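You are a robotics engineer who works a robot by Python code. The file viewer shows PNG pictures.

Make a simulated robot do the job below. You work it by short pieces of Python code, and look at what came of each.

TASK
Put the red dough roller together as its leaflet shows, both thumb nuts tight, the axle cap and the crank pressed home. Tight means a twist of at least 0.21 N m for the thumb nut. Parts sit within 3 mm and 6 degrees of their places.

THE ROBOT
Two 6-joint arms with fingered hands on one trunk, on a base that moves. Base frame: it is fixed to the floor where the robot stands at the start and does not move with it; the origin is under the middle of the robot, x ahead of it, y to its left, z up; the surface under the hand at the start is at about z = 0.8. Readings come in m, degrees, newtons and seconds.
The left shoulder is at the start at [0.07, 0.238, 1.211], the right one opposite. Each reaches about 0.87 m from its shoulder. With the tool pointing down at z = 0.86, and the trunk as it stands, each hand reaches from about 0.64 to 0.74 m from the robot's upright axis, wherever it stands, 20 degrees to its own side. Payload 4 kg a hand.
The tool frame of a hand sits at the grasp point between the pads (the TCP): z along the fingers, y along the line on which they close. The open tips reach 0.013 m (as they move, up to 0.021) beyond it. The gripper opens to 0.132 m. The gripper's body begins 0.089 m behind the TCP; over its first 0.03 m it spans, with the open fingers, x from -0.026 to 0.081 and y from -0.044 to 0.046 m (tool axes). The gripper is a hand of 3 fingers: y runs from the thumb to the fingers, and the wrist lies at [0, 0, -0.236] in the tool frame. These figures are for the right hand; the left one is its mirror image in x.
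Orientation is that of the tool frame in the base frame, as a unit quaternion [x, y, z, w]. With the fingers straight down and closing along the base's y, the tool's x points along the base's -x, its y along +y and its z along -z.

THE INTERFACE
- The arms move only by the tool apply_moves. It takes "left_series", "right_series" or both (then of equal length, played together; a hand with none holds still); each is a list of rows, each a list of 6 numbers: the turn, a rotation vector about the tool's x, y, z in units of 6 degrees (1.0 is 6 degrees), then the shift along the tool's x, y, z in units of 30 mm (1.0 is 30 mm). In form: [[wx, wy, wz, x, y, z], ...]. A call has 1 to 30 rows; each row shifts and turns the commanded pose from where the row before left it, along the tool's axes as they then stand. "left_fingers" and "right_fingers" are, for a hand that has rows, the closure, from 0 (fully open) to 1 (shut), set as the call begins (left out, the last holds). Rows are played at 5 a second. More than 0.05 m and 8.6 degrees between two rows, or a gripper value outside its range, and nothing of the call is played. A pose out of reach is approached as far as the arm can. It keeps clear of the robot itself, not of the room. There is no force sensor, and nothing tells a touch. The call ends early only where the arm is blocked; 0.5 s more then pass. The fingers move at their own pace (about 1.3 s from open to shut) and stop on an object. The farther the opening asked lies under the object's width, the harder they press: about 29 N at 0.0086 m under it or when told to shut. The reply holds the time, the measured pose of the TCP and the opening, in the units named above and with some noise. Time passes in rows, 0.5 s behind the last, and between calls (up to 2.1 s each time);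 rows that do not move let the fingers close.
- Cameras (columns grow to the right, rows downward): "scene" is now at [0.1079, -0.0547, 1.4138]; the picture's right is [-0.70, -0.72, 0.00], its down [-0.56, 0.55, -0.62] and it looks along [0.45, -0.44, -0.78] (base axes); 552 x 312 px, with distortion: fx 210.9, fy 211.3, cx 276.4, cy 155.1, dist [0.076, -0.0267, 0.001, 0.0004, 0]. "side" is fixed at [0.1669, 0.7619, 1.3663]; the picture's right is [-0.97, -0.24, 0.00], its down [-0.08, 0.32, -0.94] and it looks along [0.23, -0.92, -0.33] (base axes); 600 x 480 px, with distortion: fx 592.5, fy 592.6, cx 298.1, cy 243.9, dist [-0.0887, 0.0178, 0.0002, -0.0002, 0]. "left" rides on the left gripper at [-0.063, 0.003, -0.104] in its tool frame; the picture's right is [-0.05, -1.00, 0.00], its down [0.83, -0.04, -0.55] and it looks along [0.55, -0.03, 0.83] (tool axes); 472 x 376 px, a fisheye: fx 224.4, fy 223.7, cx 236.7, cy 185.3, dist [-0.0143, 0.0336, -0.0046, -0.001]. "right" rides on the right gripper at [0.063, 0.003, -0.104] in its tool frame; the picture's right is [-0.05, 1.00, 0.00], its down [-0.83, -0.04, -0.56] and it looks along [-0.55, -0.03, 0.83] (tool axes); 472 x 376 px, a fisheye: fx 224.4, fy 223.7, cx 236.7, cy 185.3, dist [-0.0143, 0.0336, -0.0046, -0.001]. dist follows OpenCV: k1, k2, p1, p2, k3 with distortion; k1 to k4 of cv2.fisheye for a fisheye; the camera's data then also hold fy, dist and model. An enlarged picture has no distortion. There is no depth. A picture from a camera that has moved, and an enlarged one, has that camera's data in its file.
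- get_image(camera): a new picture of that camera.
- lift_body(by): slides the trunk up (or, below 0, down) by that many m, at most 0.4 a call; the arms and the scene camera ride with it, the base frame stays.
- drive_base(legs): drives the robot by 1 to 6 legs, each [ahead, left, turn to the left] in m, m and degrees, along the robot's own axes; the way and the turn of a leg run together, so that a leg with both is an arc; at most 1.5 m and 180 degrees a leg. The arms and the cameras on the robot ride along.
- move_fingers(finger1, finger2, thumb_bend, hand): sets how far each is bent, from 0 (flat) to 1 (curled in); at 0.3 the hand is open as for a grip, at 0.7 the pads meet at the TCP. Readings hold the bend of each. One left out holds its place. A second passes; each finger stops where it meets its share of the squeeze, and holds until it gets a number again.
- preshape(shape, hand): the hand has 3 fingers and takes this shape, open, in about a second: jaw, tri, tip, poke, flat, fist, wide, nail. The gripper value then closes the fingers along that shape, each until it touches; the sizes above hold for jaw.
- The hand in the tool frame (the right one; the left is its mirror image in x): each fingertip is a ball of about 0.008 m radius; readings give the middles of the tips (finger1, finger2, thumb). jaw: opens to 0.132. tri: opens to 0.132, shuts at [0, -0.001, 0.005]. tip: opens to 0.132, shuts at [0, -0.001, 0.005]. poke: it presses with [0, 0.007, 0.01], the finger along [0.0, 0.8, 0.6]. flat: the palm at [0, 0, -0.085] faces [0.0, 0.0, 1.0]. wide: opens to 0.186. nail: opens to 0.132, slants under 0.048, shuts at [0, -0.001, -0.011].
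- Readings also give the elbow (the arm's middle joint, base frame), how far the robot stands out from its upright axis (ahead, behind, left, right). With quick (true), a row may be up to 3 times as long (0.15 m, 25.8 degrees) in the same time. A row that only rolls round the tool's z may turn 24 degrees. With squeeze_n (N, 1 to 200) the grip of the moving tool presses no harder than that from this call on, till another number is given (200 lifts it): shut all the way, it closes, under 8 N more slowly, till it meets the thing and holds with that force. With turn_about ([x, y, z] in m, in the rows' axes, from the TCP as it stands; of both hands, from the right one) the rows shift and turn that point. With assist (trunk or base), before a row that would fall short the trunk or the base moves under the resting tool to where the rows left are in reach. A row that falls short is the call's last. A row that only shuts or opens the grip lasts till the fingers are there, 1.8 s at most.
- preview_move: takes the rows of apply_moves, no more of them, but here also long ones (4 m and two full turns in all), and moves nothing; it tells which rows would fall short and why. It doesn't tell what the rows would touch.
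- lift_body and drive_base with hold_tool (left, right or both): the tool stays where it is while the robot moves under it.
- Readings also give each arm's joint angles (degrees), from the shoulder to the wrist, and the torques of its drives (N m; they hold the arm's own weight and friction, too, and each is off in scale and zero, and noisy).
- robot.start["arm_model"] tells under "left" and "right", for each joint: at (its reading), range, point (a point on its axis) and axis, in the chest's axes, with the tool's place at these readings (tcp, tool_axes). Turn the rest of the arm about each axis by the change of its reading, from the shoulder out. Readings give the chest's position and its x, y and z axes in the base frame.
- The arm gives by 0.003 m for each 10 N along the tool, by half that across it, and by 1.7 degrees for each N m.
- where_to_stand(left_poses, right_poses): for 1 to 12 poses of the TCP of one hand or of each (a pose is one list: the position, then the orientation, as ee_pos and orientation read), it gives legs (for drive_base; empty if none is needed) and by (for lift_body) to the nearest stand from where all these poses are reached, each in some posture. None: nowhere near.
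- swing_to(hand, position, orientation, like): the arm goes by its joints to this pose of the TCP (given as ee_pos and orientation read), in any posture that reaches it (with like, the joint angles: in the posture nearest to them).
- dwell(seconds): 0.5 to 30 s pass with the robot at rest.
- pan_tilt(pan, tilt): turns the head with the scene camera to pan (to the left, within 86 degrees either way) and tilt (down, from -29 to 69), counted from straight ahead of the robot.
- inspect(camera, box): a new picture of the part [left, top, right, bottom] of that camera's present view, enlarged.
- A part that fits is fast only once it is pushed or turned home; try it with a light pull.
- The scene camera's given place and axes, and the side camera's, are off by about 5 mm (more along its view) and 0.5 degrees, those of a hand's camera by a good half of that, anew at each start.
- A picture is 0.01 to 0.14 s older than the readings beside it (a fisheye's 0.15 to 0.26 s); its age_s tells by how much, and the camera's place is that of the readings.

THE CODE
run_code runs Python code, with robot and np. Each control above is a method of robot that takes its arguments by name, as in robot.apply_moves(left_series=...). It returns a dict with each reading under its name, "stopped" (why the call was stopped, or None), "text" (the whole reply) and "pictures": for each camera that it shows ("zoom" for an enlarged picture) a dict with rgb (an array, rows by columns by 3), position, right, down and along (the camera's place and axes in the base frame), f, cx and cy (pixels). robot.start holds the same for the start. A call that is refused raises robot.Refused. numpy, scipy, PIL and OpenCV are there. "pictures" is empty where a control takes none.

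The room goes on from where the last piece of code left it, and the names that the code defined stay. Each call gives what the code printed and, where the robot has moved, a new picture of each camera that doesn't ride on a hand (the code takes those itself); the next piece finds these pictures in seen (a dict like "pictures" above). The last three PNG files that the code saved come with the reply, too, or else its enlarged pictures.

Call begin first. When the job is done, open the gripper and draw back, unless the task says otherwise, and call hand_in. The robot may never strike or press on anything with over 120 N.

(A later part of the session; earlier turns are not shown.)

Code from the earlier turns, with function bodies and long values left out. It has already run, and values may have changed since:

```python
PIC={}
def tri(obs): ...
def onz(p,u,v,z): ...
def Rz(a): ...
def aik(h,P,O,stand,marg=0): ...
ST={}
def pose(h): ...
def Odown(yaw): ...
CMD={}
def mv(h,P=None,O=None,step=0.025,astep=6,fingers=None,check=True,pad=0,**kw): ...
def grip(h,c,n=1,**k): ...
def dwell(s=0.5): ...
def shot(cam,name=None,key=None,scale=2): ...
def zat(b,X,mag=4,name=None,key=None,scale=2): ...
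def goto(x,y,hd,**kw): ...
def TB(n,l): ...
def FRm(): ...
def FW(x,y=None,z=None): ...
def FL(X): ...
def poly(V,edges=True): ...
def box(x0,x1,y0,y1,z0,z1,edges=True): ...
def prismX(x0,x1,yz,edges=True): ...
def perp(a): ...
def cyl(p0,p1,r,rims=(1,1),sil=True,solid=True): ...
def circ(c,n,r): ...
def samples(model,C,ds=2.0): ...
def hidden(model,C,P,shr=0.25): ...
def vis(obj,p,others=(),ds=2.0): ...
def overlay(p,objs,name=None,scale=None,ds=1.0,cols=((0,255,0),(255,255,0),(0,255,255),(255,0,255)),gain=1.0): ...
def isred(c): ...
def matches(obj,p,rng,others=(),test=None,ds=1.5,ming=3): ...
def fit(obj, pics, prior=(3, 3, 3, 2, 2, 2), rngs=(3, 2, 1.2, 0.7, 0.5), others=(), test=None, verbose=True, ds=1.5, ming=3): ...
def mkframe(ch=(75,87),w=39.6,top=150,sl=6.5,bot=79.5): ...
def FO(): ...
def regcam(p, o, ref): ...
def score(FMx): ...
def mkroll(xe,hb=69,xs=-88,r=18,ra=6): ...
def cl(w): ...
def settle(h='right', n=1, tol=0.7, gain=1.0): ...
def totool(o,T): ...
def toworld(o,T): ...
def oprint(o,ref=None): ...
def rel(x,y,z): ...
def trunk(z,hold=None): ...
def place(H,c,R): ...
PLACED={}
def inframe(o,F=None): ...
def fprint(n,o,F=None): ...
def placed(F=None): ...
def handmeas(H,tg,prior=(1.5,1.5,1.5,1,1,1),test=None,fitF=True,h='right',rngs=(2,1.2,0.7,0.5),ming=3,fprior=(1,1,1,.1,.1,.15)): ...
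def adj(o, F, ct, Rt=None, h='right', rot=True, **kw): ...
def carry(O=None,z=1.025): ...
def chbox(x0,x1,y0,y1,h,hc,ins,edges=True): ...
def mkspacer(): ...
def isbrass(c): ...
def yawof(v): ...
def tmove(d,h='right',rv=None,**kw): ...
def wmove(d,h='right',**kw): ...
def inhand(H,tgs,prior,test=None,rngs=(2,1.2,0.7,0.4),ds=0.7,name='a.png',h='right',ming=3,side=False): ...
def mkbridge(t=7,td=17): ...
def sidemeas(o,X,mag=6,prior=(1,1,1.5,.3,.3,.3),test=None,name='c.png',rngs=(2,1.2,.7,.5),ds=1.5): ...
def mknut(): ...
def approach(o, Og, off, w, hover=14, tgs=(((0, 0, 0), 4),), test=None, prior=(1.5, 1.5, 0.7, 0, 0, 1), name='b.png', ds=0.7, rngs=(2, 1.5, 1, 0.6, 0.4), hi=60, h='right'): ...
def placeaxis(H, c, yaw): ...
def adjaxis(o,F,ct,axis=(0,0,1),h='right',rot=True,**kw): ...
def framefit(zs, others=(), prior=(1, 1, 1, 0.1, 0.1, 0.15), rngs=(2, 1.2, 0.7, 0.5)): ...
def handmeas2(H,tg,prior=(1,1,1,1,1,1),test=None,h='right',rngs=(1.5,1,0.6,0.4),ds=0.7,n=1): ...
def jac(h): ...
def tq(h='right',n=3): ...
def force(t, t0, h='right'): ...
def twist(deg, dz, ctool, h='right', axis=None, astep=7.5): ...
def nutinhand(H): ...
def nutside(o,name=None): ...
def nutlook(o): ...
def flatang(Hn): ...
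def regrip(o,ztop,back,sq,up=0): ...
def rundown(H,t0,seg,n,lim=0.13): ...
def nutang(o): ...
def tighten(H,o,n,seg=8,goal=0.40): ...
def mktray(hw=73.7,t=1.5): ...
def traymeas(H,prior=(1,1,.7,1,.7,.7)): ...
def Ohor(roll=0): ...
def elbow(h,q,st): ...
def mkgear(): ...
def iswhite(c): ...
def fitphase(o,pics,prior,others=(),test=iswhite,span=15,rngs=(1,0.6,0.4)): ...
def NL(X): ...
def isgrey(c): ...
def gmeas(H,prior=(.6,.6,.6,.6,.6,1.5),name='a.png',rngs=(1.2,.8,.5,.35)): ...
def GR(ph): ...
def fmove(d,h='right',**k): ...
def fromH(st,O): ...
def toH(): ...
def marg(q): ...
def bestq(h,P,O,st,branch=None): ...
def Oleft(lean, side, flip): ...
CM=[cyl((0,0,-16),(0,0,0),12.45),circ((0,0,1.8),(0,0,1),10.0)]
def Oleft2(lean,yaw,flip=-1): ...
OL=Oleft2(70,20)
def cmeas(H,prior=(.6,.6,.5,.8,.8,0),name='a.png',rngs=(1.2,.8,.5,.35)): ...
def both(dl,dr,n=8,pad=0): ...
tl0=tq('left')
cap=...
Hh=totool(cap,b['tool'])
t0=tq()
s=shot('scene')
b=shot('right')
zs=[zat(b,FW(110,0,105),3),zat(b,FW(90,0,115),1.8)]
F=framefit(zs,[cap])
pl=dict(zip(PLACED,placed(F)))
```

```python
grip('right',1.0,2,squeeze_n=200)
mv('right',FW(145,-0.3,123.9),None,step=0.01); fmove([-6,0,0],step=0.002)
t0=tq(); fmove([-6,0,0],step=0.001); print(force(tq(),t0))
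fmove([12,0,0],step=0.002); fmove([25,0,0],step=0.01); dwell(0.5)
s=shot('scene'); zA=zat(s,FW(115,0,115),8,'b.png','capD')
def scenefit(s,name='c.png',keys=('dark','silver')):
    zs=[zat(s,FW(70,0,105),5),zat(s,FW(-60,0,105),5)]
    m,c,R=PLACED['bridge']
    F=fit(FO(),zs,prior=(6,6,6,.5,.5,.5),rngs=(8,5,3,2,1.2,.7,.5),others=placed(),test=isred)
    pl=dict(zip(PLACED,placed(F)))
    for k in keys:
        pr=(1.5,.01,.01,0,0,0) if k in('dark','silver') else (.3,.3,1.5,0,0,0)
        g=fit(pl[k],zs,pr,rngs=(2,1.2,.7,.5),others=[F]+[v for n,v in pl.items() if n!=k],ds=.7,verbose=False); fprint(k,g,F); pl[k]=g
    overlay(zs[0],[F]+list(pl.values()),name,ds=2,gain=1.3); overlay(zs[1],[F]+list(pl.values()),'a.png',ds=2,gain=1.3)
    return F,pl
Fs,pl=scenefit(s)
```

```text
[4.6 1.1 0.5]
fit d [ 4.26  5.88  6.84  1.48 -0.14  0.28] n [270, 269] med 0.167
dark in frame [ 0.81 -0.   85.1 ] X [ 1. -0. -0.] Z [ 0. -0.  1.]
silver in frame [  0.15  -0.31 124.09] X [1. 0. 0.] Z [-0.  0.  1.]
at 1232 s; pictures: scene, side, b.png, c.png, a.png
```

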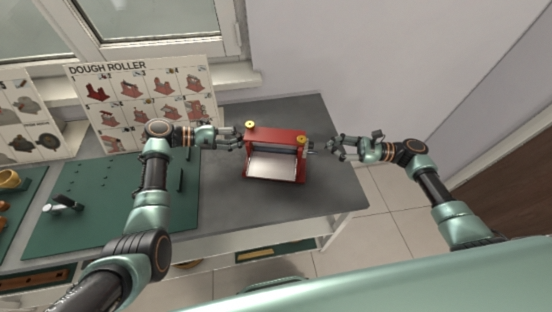

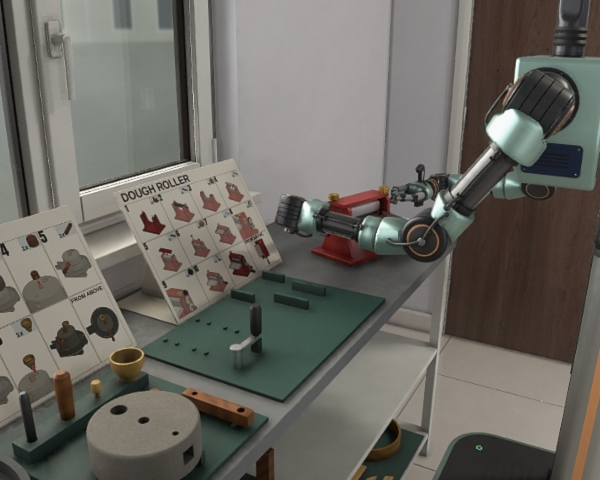

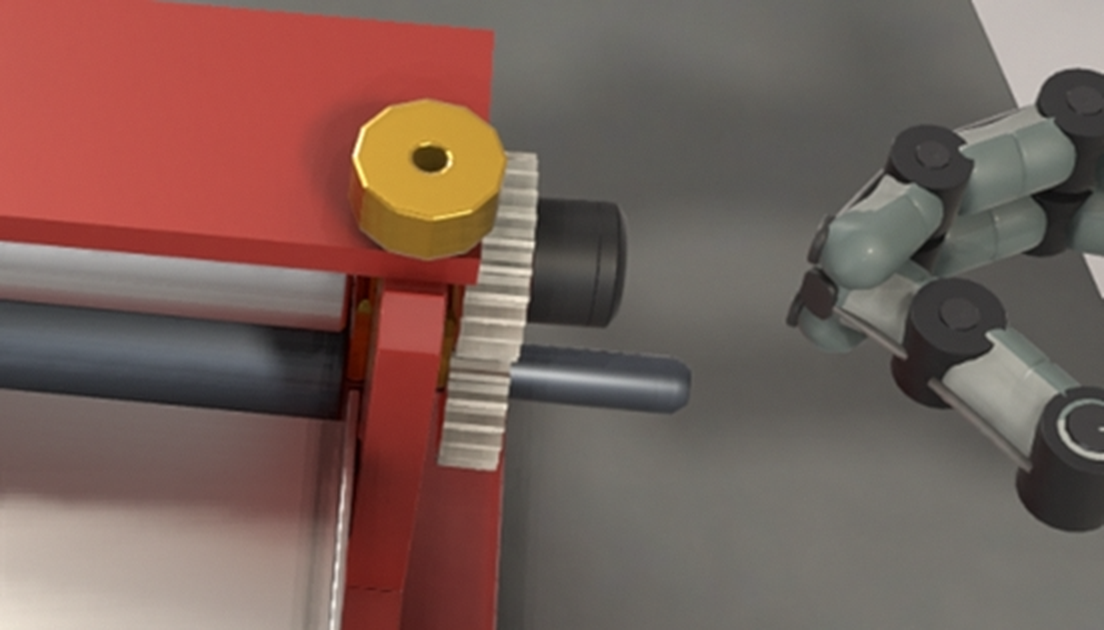

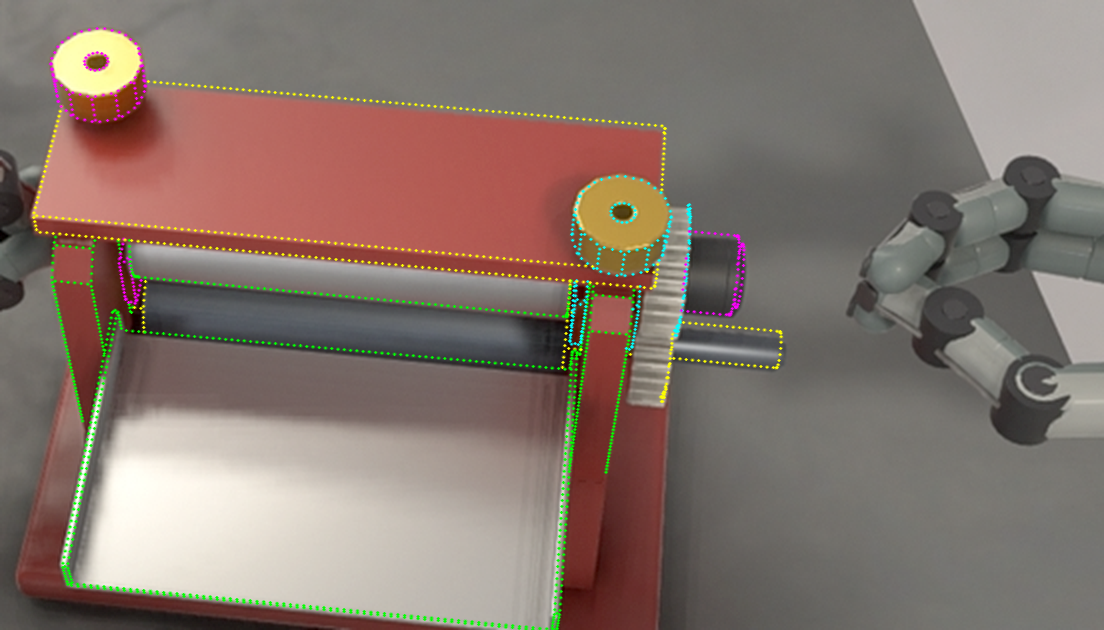

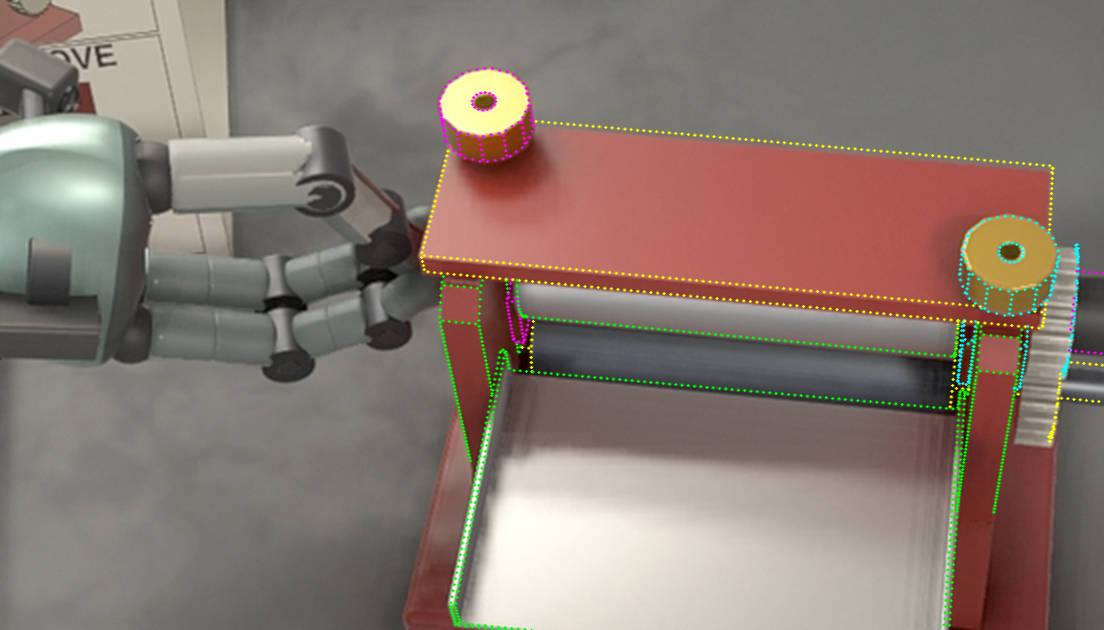

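```python
def leaveP():
    fmove([-25,0,0],'left',step=0.008); mv('left',FW(-160,-30,140),OL,step=0.015); mv('left',FW(-200,-100,176),OL,step=0.02)
    mv('right',FW(200,0,160),Ohor(),step=0.015)
    trunk(1.36,hold='right'); mv('right',FW(200,0,265),Ohor(),step=0.02); trunk(1.485,hold='right')
leaveP()
mv('right',rel(0.42,-0.26,1.022),Odown(-31.6),step=0.02,astep=7,fingers=0)
HB=np.array([0.4977,-0.1119,0.8474])
SR=(*TB(0.05,0.26),-14.8)
for z in(0.835,0.95,1.02): print([q.round(0) for q in aik('right',[HB[0],HB[1],z],Odown(-15),(*SR,1.485))])
goto(*SR)
mv('right',[HB[0],HB[1],1.0],Odown(-15),step=0.02)
mv('right',[HB[0],HB[1],0.935],Odown(-15),step=0.015); dwell(0.5)
b=shot('right','a.png',key='cr3b'); zat(b,[0.49,-0.14,0.86],2.2,'b.png','cr3')
s=shot('side'); zat(s,[0.49,-0.14,0.85],6,'c.png','crs')
```

```text
[array([ 11.,   0.,   0.,  64.,   0., -76.,   0.])]
[array([  8.,   1.,   0.,  90.,   1., -98.,   0.])]
[array([  10.,    1.,    0.,  100.,    1., -110.,    0.])]
stand (0.1153, 0.238, -14.3, 1.485)
at 1256 s; pictures: scene, side, a.png, b.png, c.png
```

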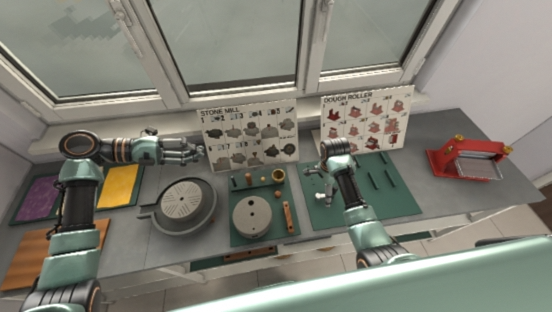

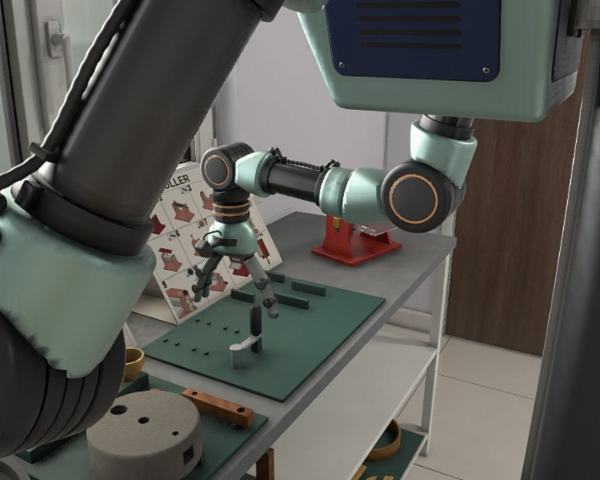

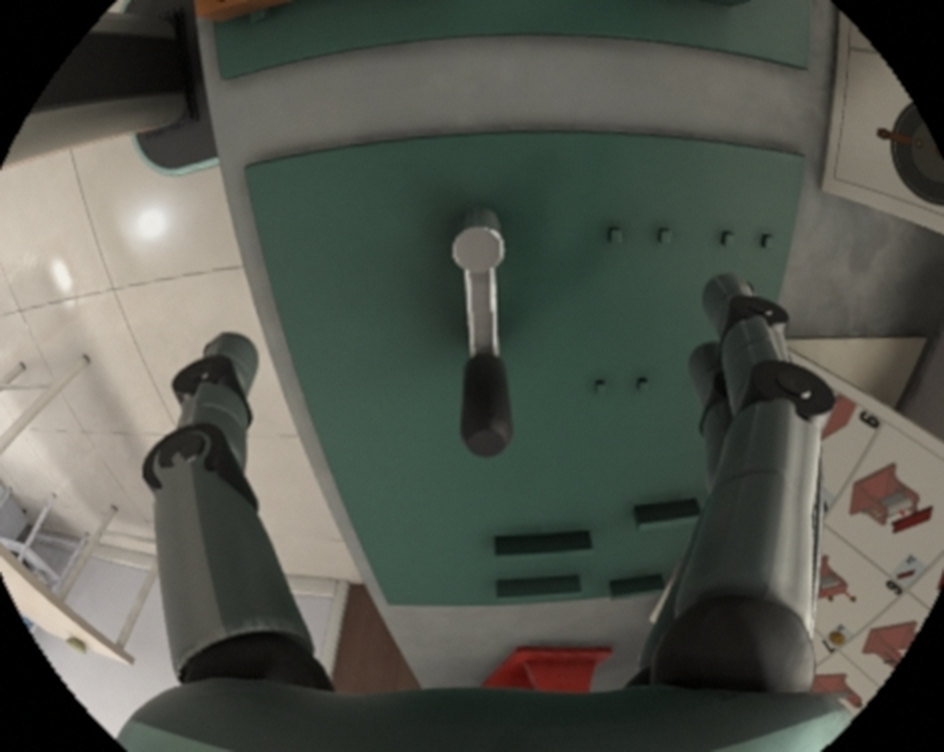

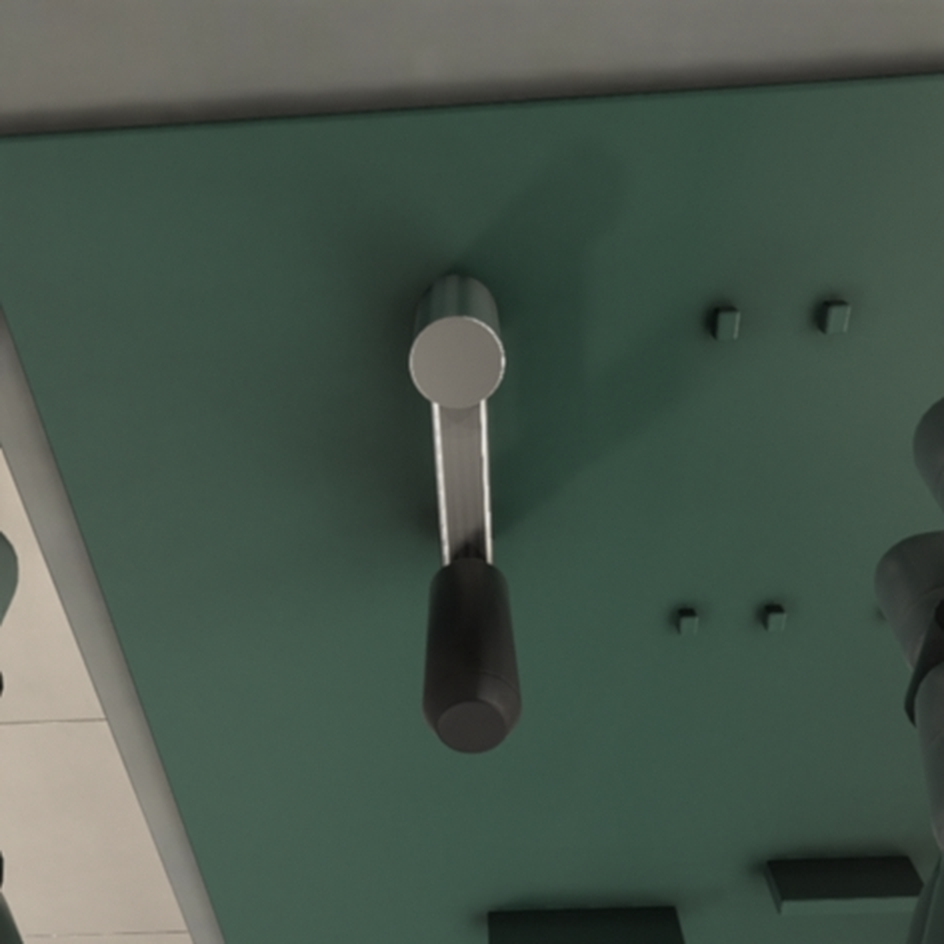

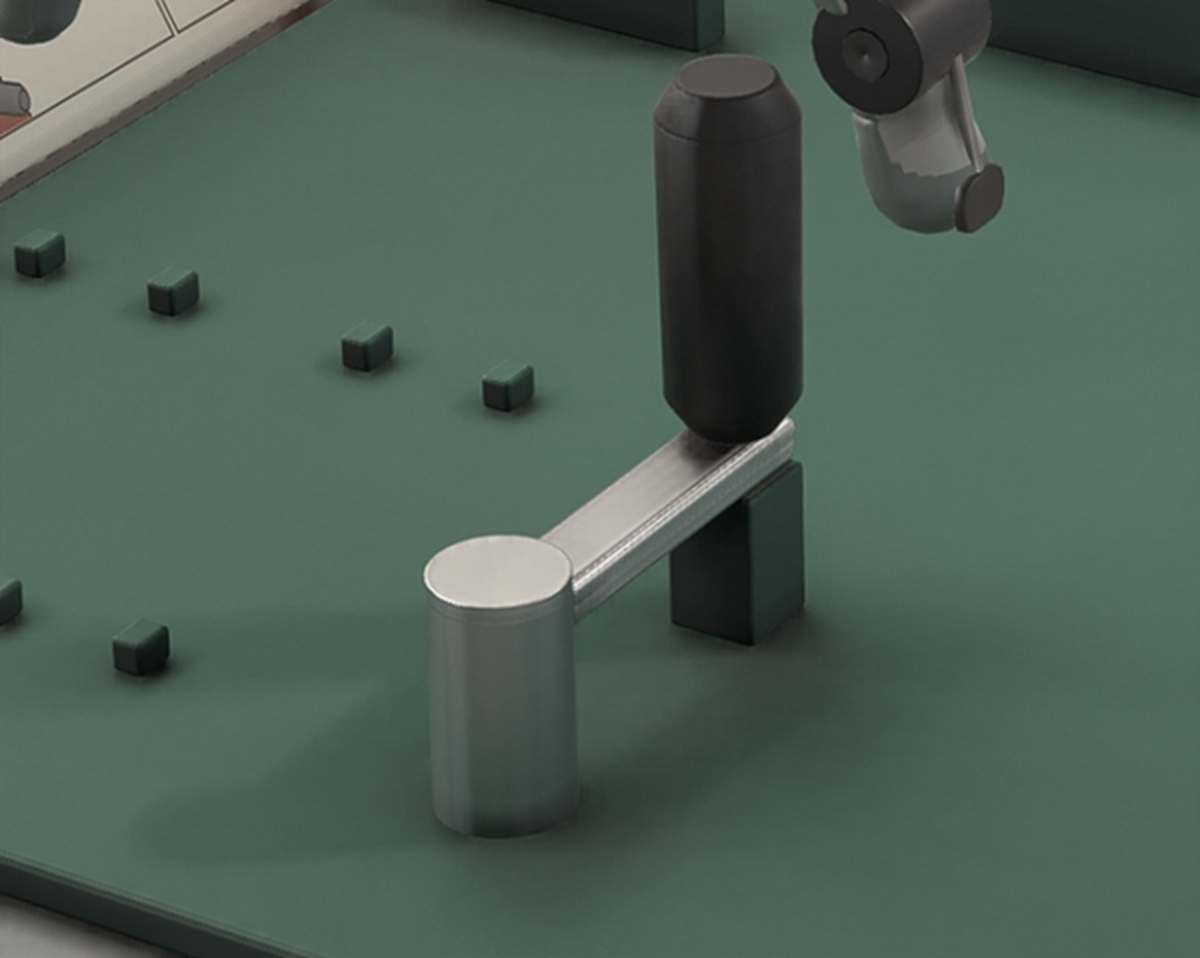

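```python
p=PIC['cr3']; ps=PIC['crs']
Xh,e=tri([(p,457.5,362),(ps,499,571)]); print(Xh,e)
Xg,e=tri([(p,471,726),(ps,726,76)]); print(Xg,e,np.linalg.norm((Xg-Xh)[:2]),yawof(Xg-Xh))
print('hub d',np.linalg.norm(onz(p,410,362,Xh[2])-onz(p,505,362,Xh[2])),np.linalg.norm(onz(ps,425,573,Xh[2])-onz(ps,574,573,Xh[2])))
print('grip top d',np.linalg.norm(onz(p,438,726,Xg[2])-onz(p,505,726,Xg[2])),'grip d',np.linalg.norm(onz(ps,654,115,Xg[2]-.006)-onz(ps,802,115,Xg[2]-.006)))
print('arm w',np.linalg.norm(onz(p,435,450,Xh[2]-.002)-onz(p,489,450,Xh[2]-.002)))
ax=Xh-Xg; ax[2]=0; L=np.linalg.norm(ax)*1e3; Rk=Rz(np.arctan2(ax[1],ax[0])); hz=(Xg[2]-Xh[2])*1e3
KM=[cyl((0,0,-39.5),(0,0,0),11.0),box(-L-8,-9,-6.6,6.6,-8,-1.2),cyl((-L,0,6),(-L,0,hz-6),11.5),circ((-L,0,hz),(0,0,1),8.0)]
o=(KM,Xh,Rk)
o=fit(o,[p,ps],prior=(1,1,1,.3,.3,1),rngs=(1.2,.8,.5),ds=.8,ming=2); print(o[1],yawof(o[2][:,0]))
overlay(p,[o],'a.png',gain=1.3); overlay(ps,[o],'c.png',gain=1.3)
```

```text
[ 0.4974 -0.1118  0.8473] [0.3, 0.3]
[ 0.4806 -0.1729  0.9026] [0.2, 0.2] 0.0634705548518171 -105.40177515356562
hub d 0.022219226203521774 0.022188400186860295
grip top d 0.014812810550152189 grip d 0.022790405183000288
arm w 0.013581467829437898
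fit d [-0.11  0.12  0.17 -0.18 -0.19  0.5 ] n [659, 561] med 0.144
[ 0.4973 -0.1118  0.8475] 75.09975057208057
at 1256 s; pictures: a.png, c.png
```

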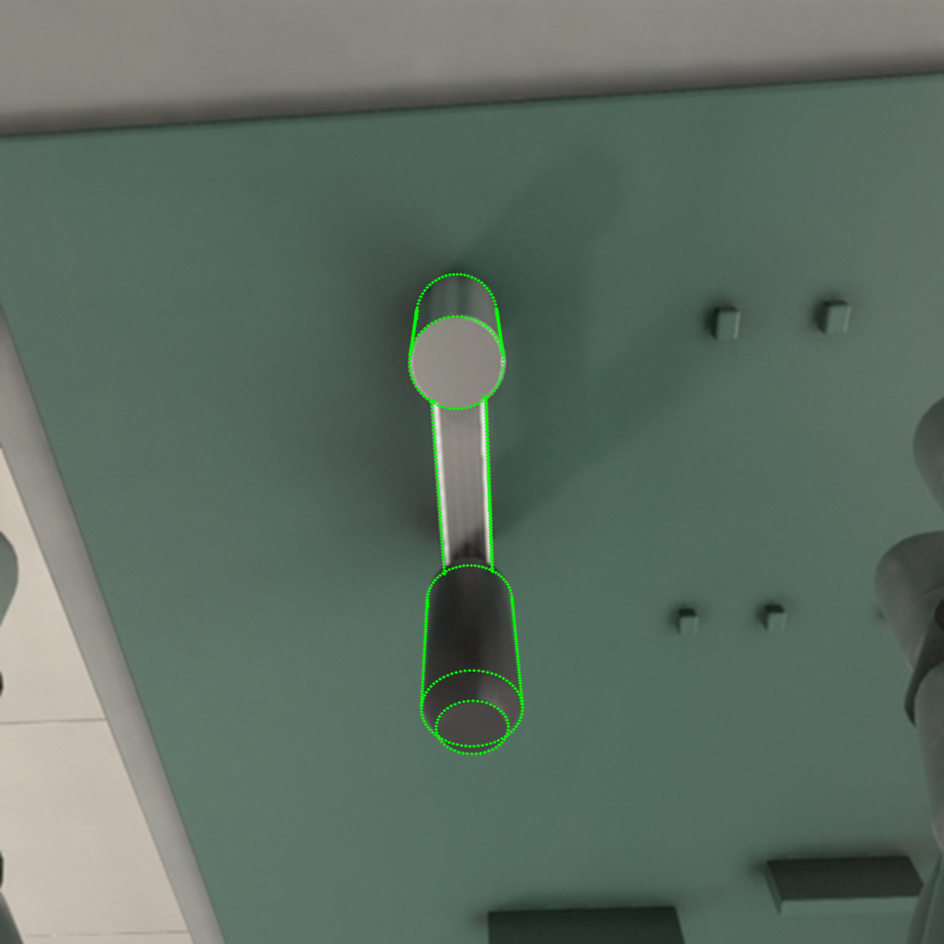

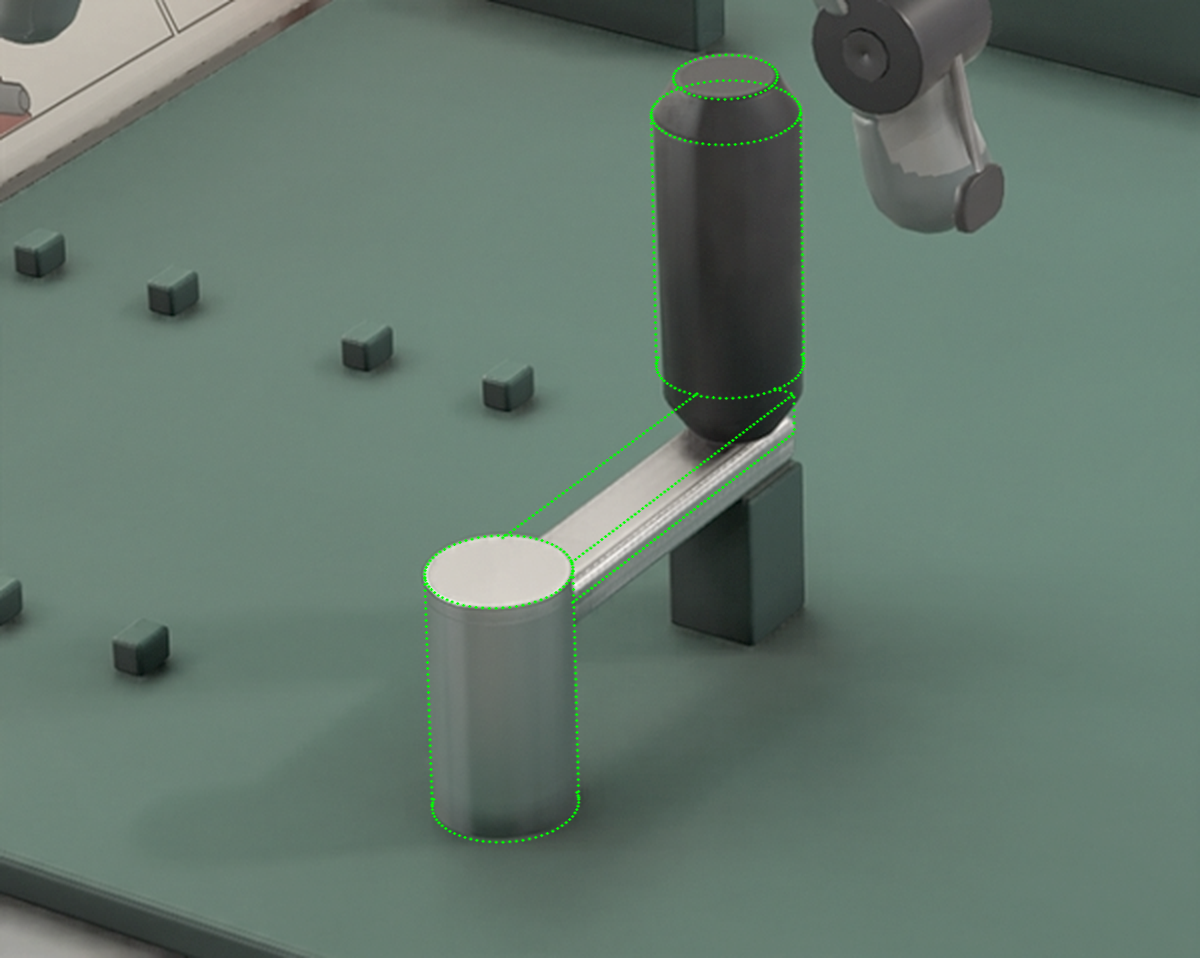

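```python
KM=[cyl((0,0,-39),(0,0,0),11.05),box(-L-8,-9,-6.8,6.8,-12.2,-5.6),cyl((-L,0,2),(-L,0,hz-6),11.4),circ((-L,0,hz),(0,0,1),7.6)]
o=fit((KM,o[1],Rk),[p,ps],prior=(1,1,1,.2,.2,1),rngs=(1.0,.7,.5),ds=.8,ming=2); print(o[1],yawof(o[2][:,0]))
overlay(ps,[o],'c.png',gain=1.3)
Og=Odown(yawof(o[2][:,0])-90)
H=approach(o,Og,(0,2.0,-16.5),0.044,tgs=(((-10,0,-10),2.5),),hover=30,hi=70,prior=(1.5,1.5,.7,0,0,.7))
shot('right','a.png'); s=shot('side'); zat(s,[0.49,-0.13,0.85],6,'c.png')
```

```text
fit d [-0.02 -0.01  0.03 -0.15 -0.01  0.39] n [679, 688] med 0.144
[ 0.4973 -0.1119  0.8475] 74.98398702334089
fit d [ 0.33 -1.3  -0.5   0.    0.   -0.29] n [465] med 0.089
c [-0.73  2.2  14.29] X [ 1.      0.0051 -0.0043] Y [ 0.0052 -1.      0.0047] Z [-0.0043 -0.0047 -1.    ]
at 1261 s; pictures: scene, side, b.png, a.png, c.png
```

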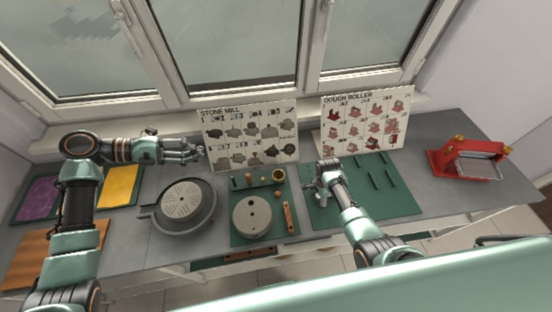

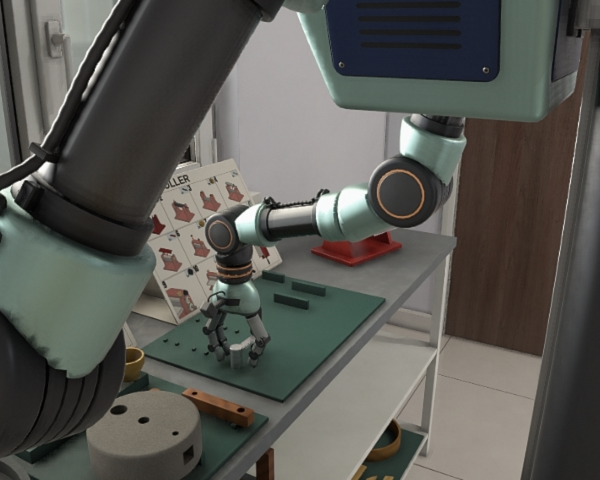

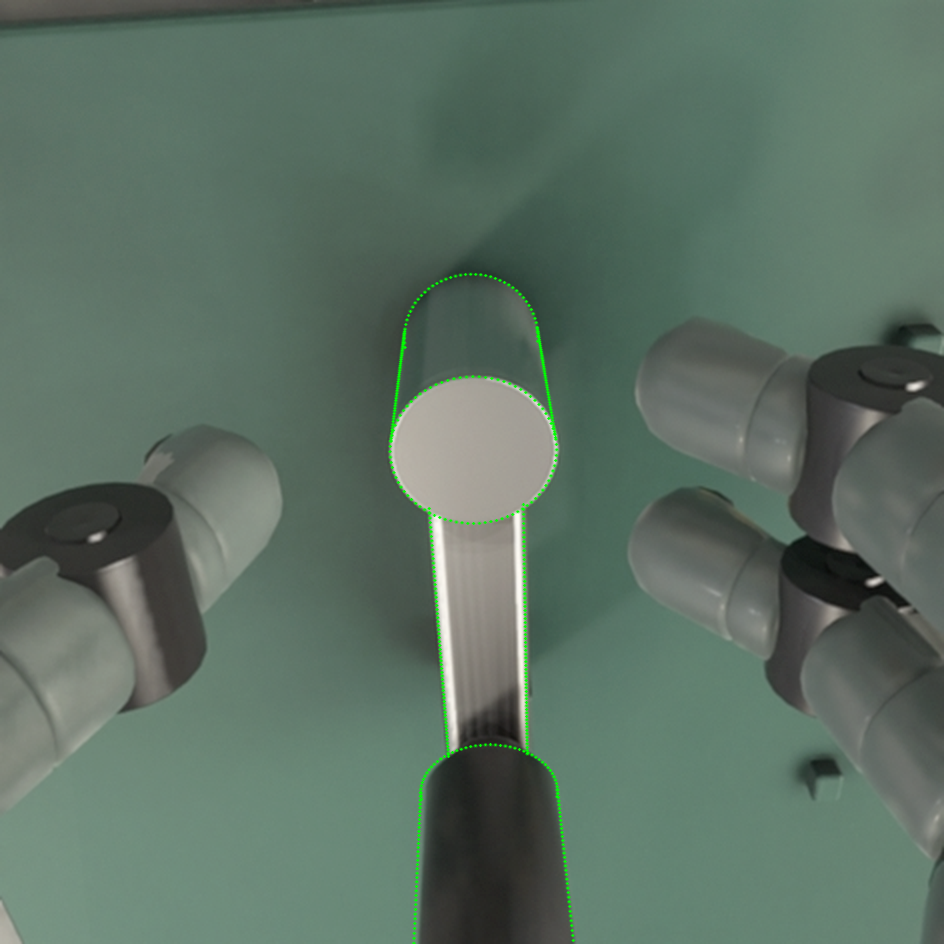

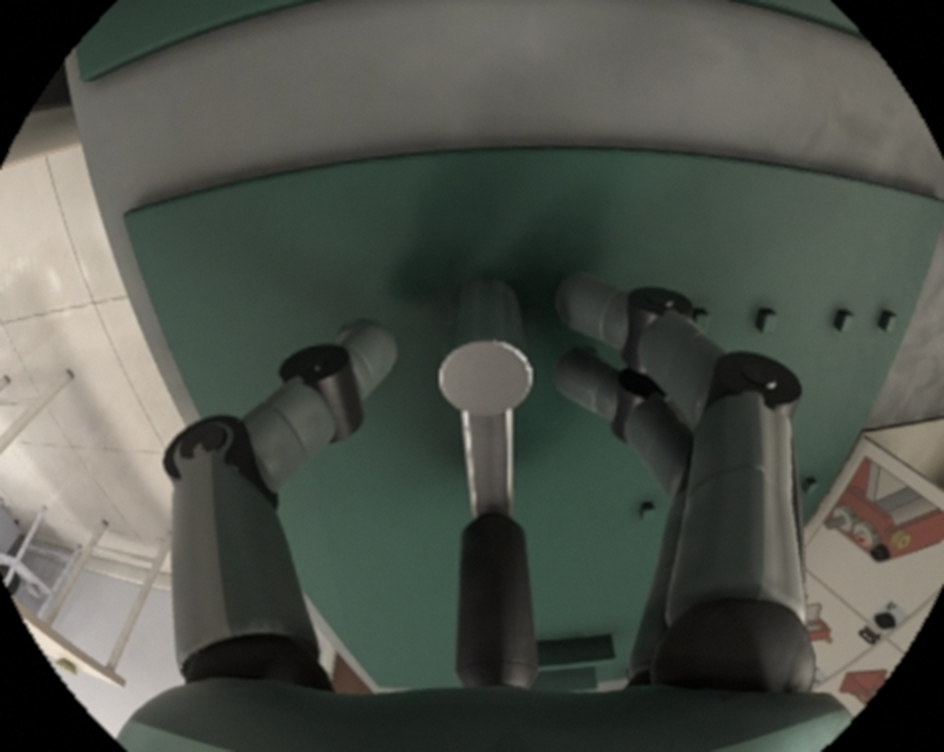

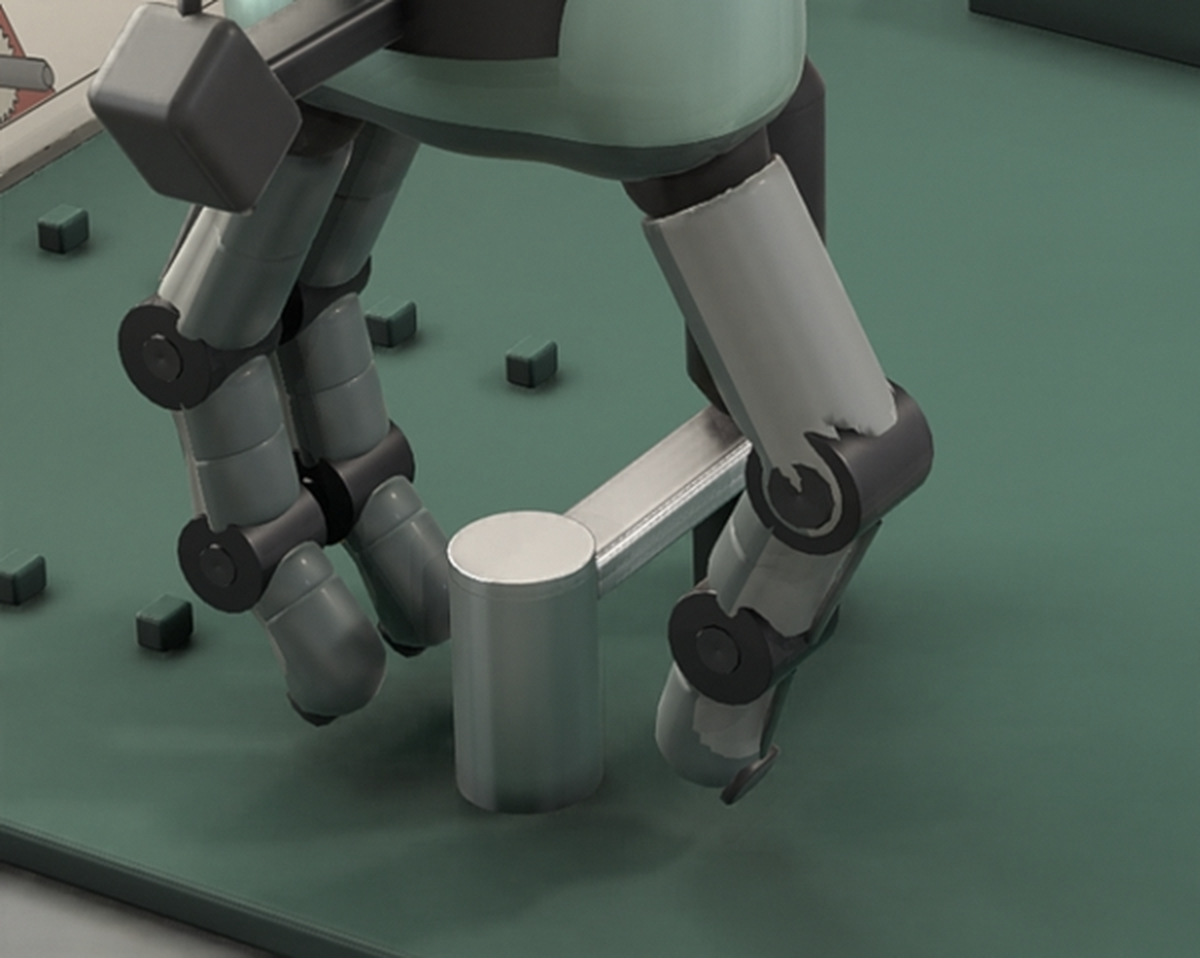

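```python
r=grip('right',1.0,3,squeeze_n=20); dwell(1.0); print(ST['right_gripper_width'],ST['right_fingertips'])
wmove([0,0,12],step=0.004)
H,o1,zs,b=inhand(H,(((-15,0,-5),2),),(1.5,1.5,1,1.5,1.5,3),name='a.png',side=True,ming=2,rngs=(3,2,1.2,.7,.4))
overlay(zs[-1],[o1],'c.png',gain=1.4); HK=H
print(ST['right_gripper_width'],ST['right_fingertips'])
```

```text
0.0114 [[0.0123, 0.0151, 0.0048], [-0.0114, 0.0155, 0.0046], [-0.0001, -0.0132, 0.0043]]
fit d [-2.68 -1.68  0.39  1.27 -5.22  0.13] n [558, 553] med 0.179
c [ -2.7    3.66 -16.88] X [ 0.9954  0.0035 -0.0953] Y [ 0.0019 -0.9998 -0.0174] Z [-0.0953  0.0171 -0.9953]
0.0115 [[0.0123, 0.0151, 0.0048], [-0.0114, 0.0155, 0.0046], [-0.0001, -0.0132, 0.0043]]
at 1266 s; pictures: scene, side, a.png, c.png
```

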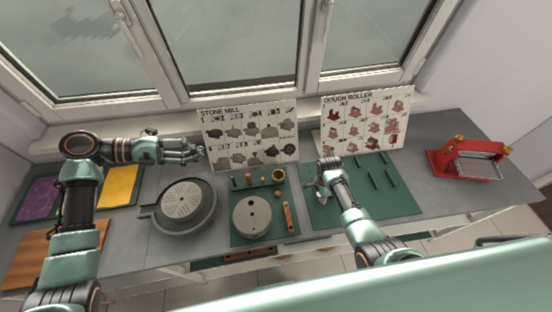

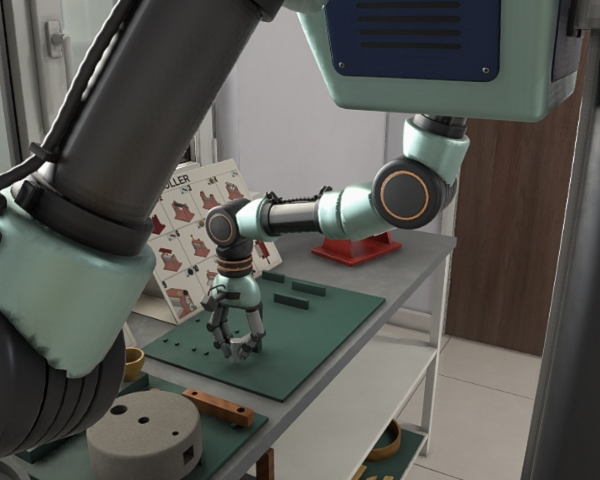

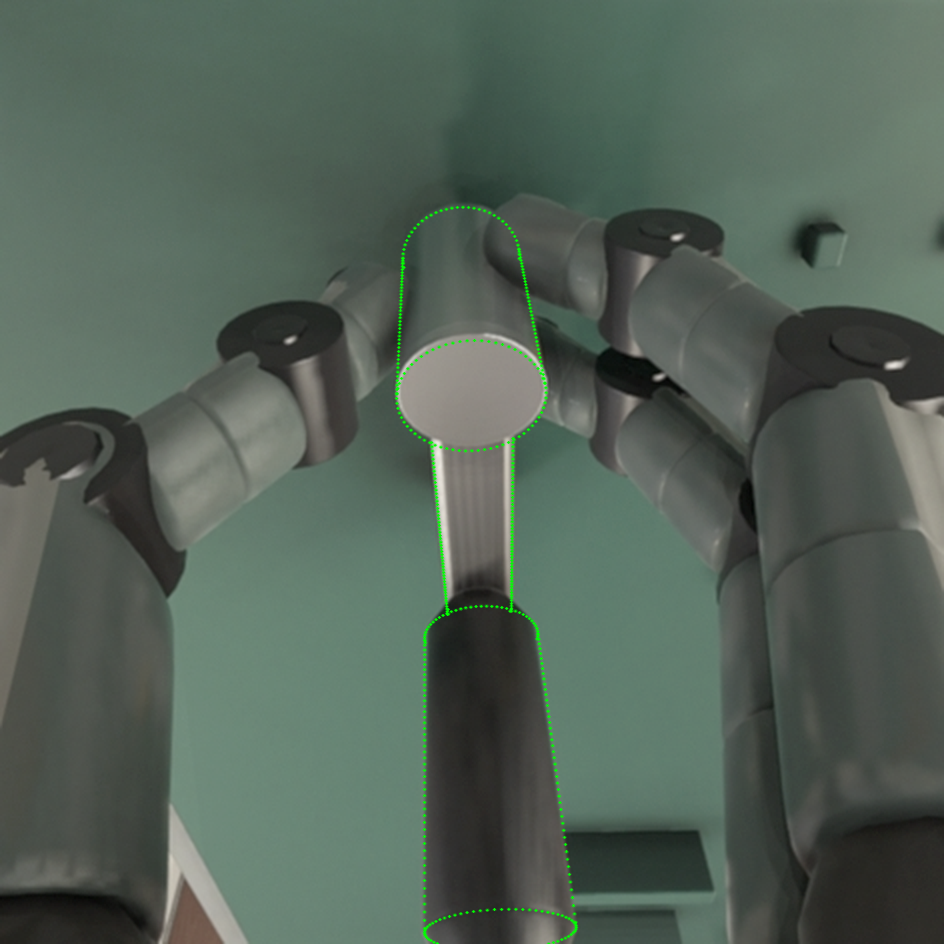

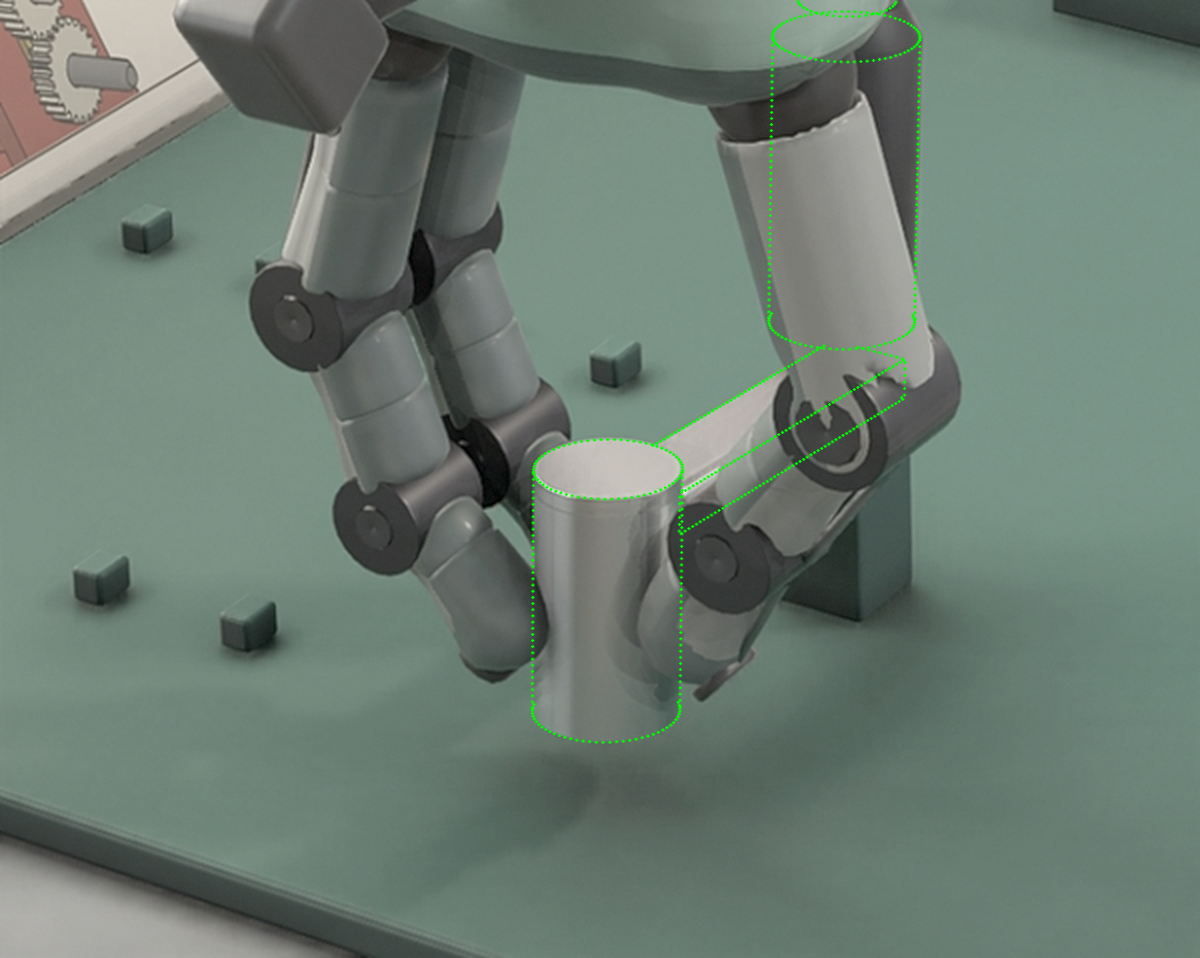

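```python
grip('right',1.0,1,squeeze_n=200)
def kmeas(H,side=True,name='a.png',prior=(1.5,1.5,1,1.5,3,2)):
    dwell(0.5); b=shot('right'); o=toworld(H,b['tool'])
    zs=[zat(b,o[1]+o[2]@np.array([-0.02,0,0.005]),1.6),zat(b,o[1]+o[2]@np.array([0,0,-0.015]),3.5)]
    if side: zs.append(zat(shot('side'),o[1],6))
    o=fit(o,zs,prior=prior,rngs=(3,2,1.2,.7,.4),ds=.8,ming=2); H=totool(o,b['tool']); oprint(H)
    if name: overlay(zs[0],[o],name,gain=1.2,ds=1.2)
    return H,o,zs
H,o1,zs=kmeas(HK,name=None); dwell(3); H,o1,zs=kmeas(H); overlay(zs[-1],[o1],'c.png',gain=1.3)
print(ST['right_gripper_width'],ST['right_fingertips'])
```

```text
fit d [ 0.38 -1.17  0.53  1.55 -0.68 -0.45] n [641, 291, 399] med 0.18
c [ -2.37   4.84 -17.43] X [ 0.9942  0.0117 -0.1069] Y [ 0.0069 -0.999  -0.0451] Z [-0.1073  0.0441 -0.9933]
fit d [ 0.61  0.15 -0.43  0.04  1.08  0.15] n [651, 311, 376] med 0.177
c [ -1.71   4.68 -17.07] X [ 0.9961  0.0082 -0.0883] Y [ 0.0042 -0.999  -0.0456] Z [-0.0885  0.045  -0.9951]
0.012 [[0.0123, 0.0151, 0.0048], [-0.0114, 0.0155, 0.0046], [-0.0004, -0.0119, 0.0029]]
at 1270 s; pictures: scene, side, a.png, c.png
```

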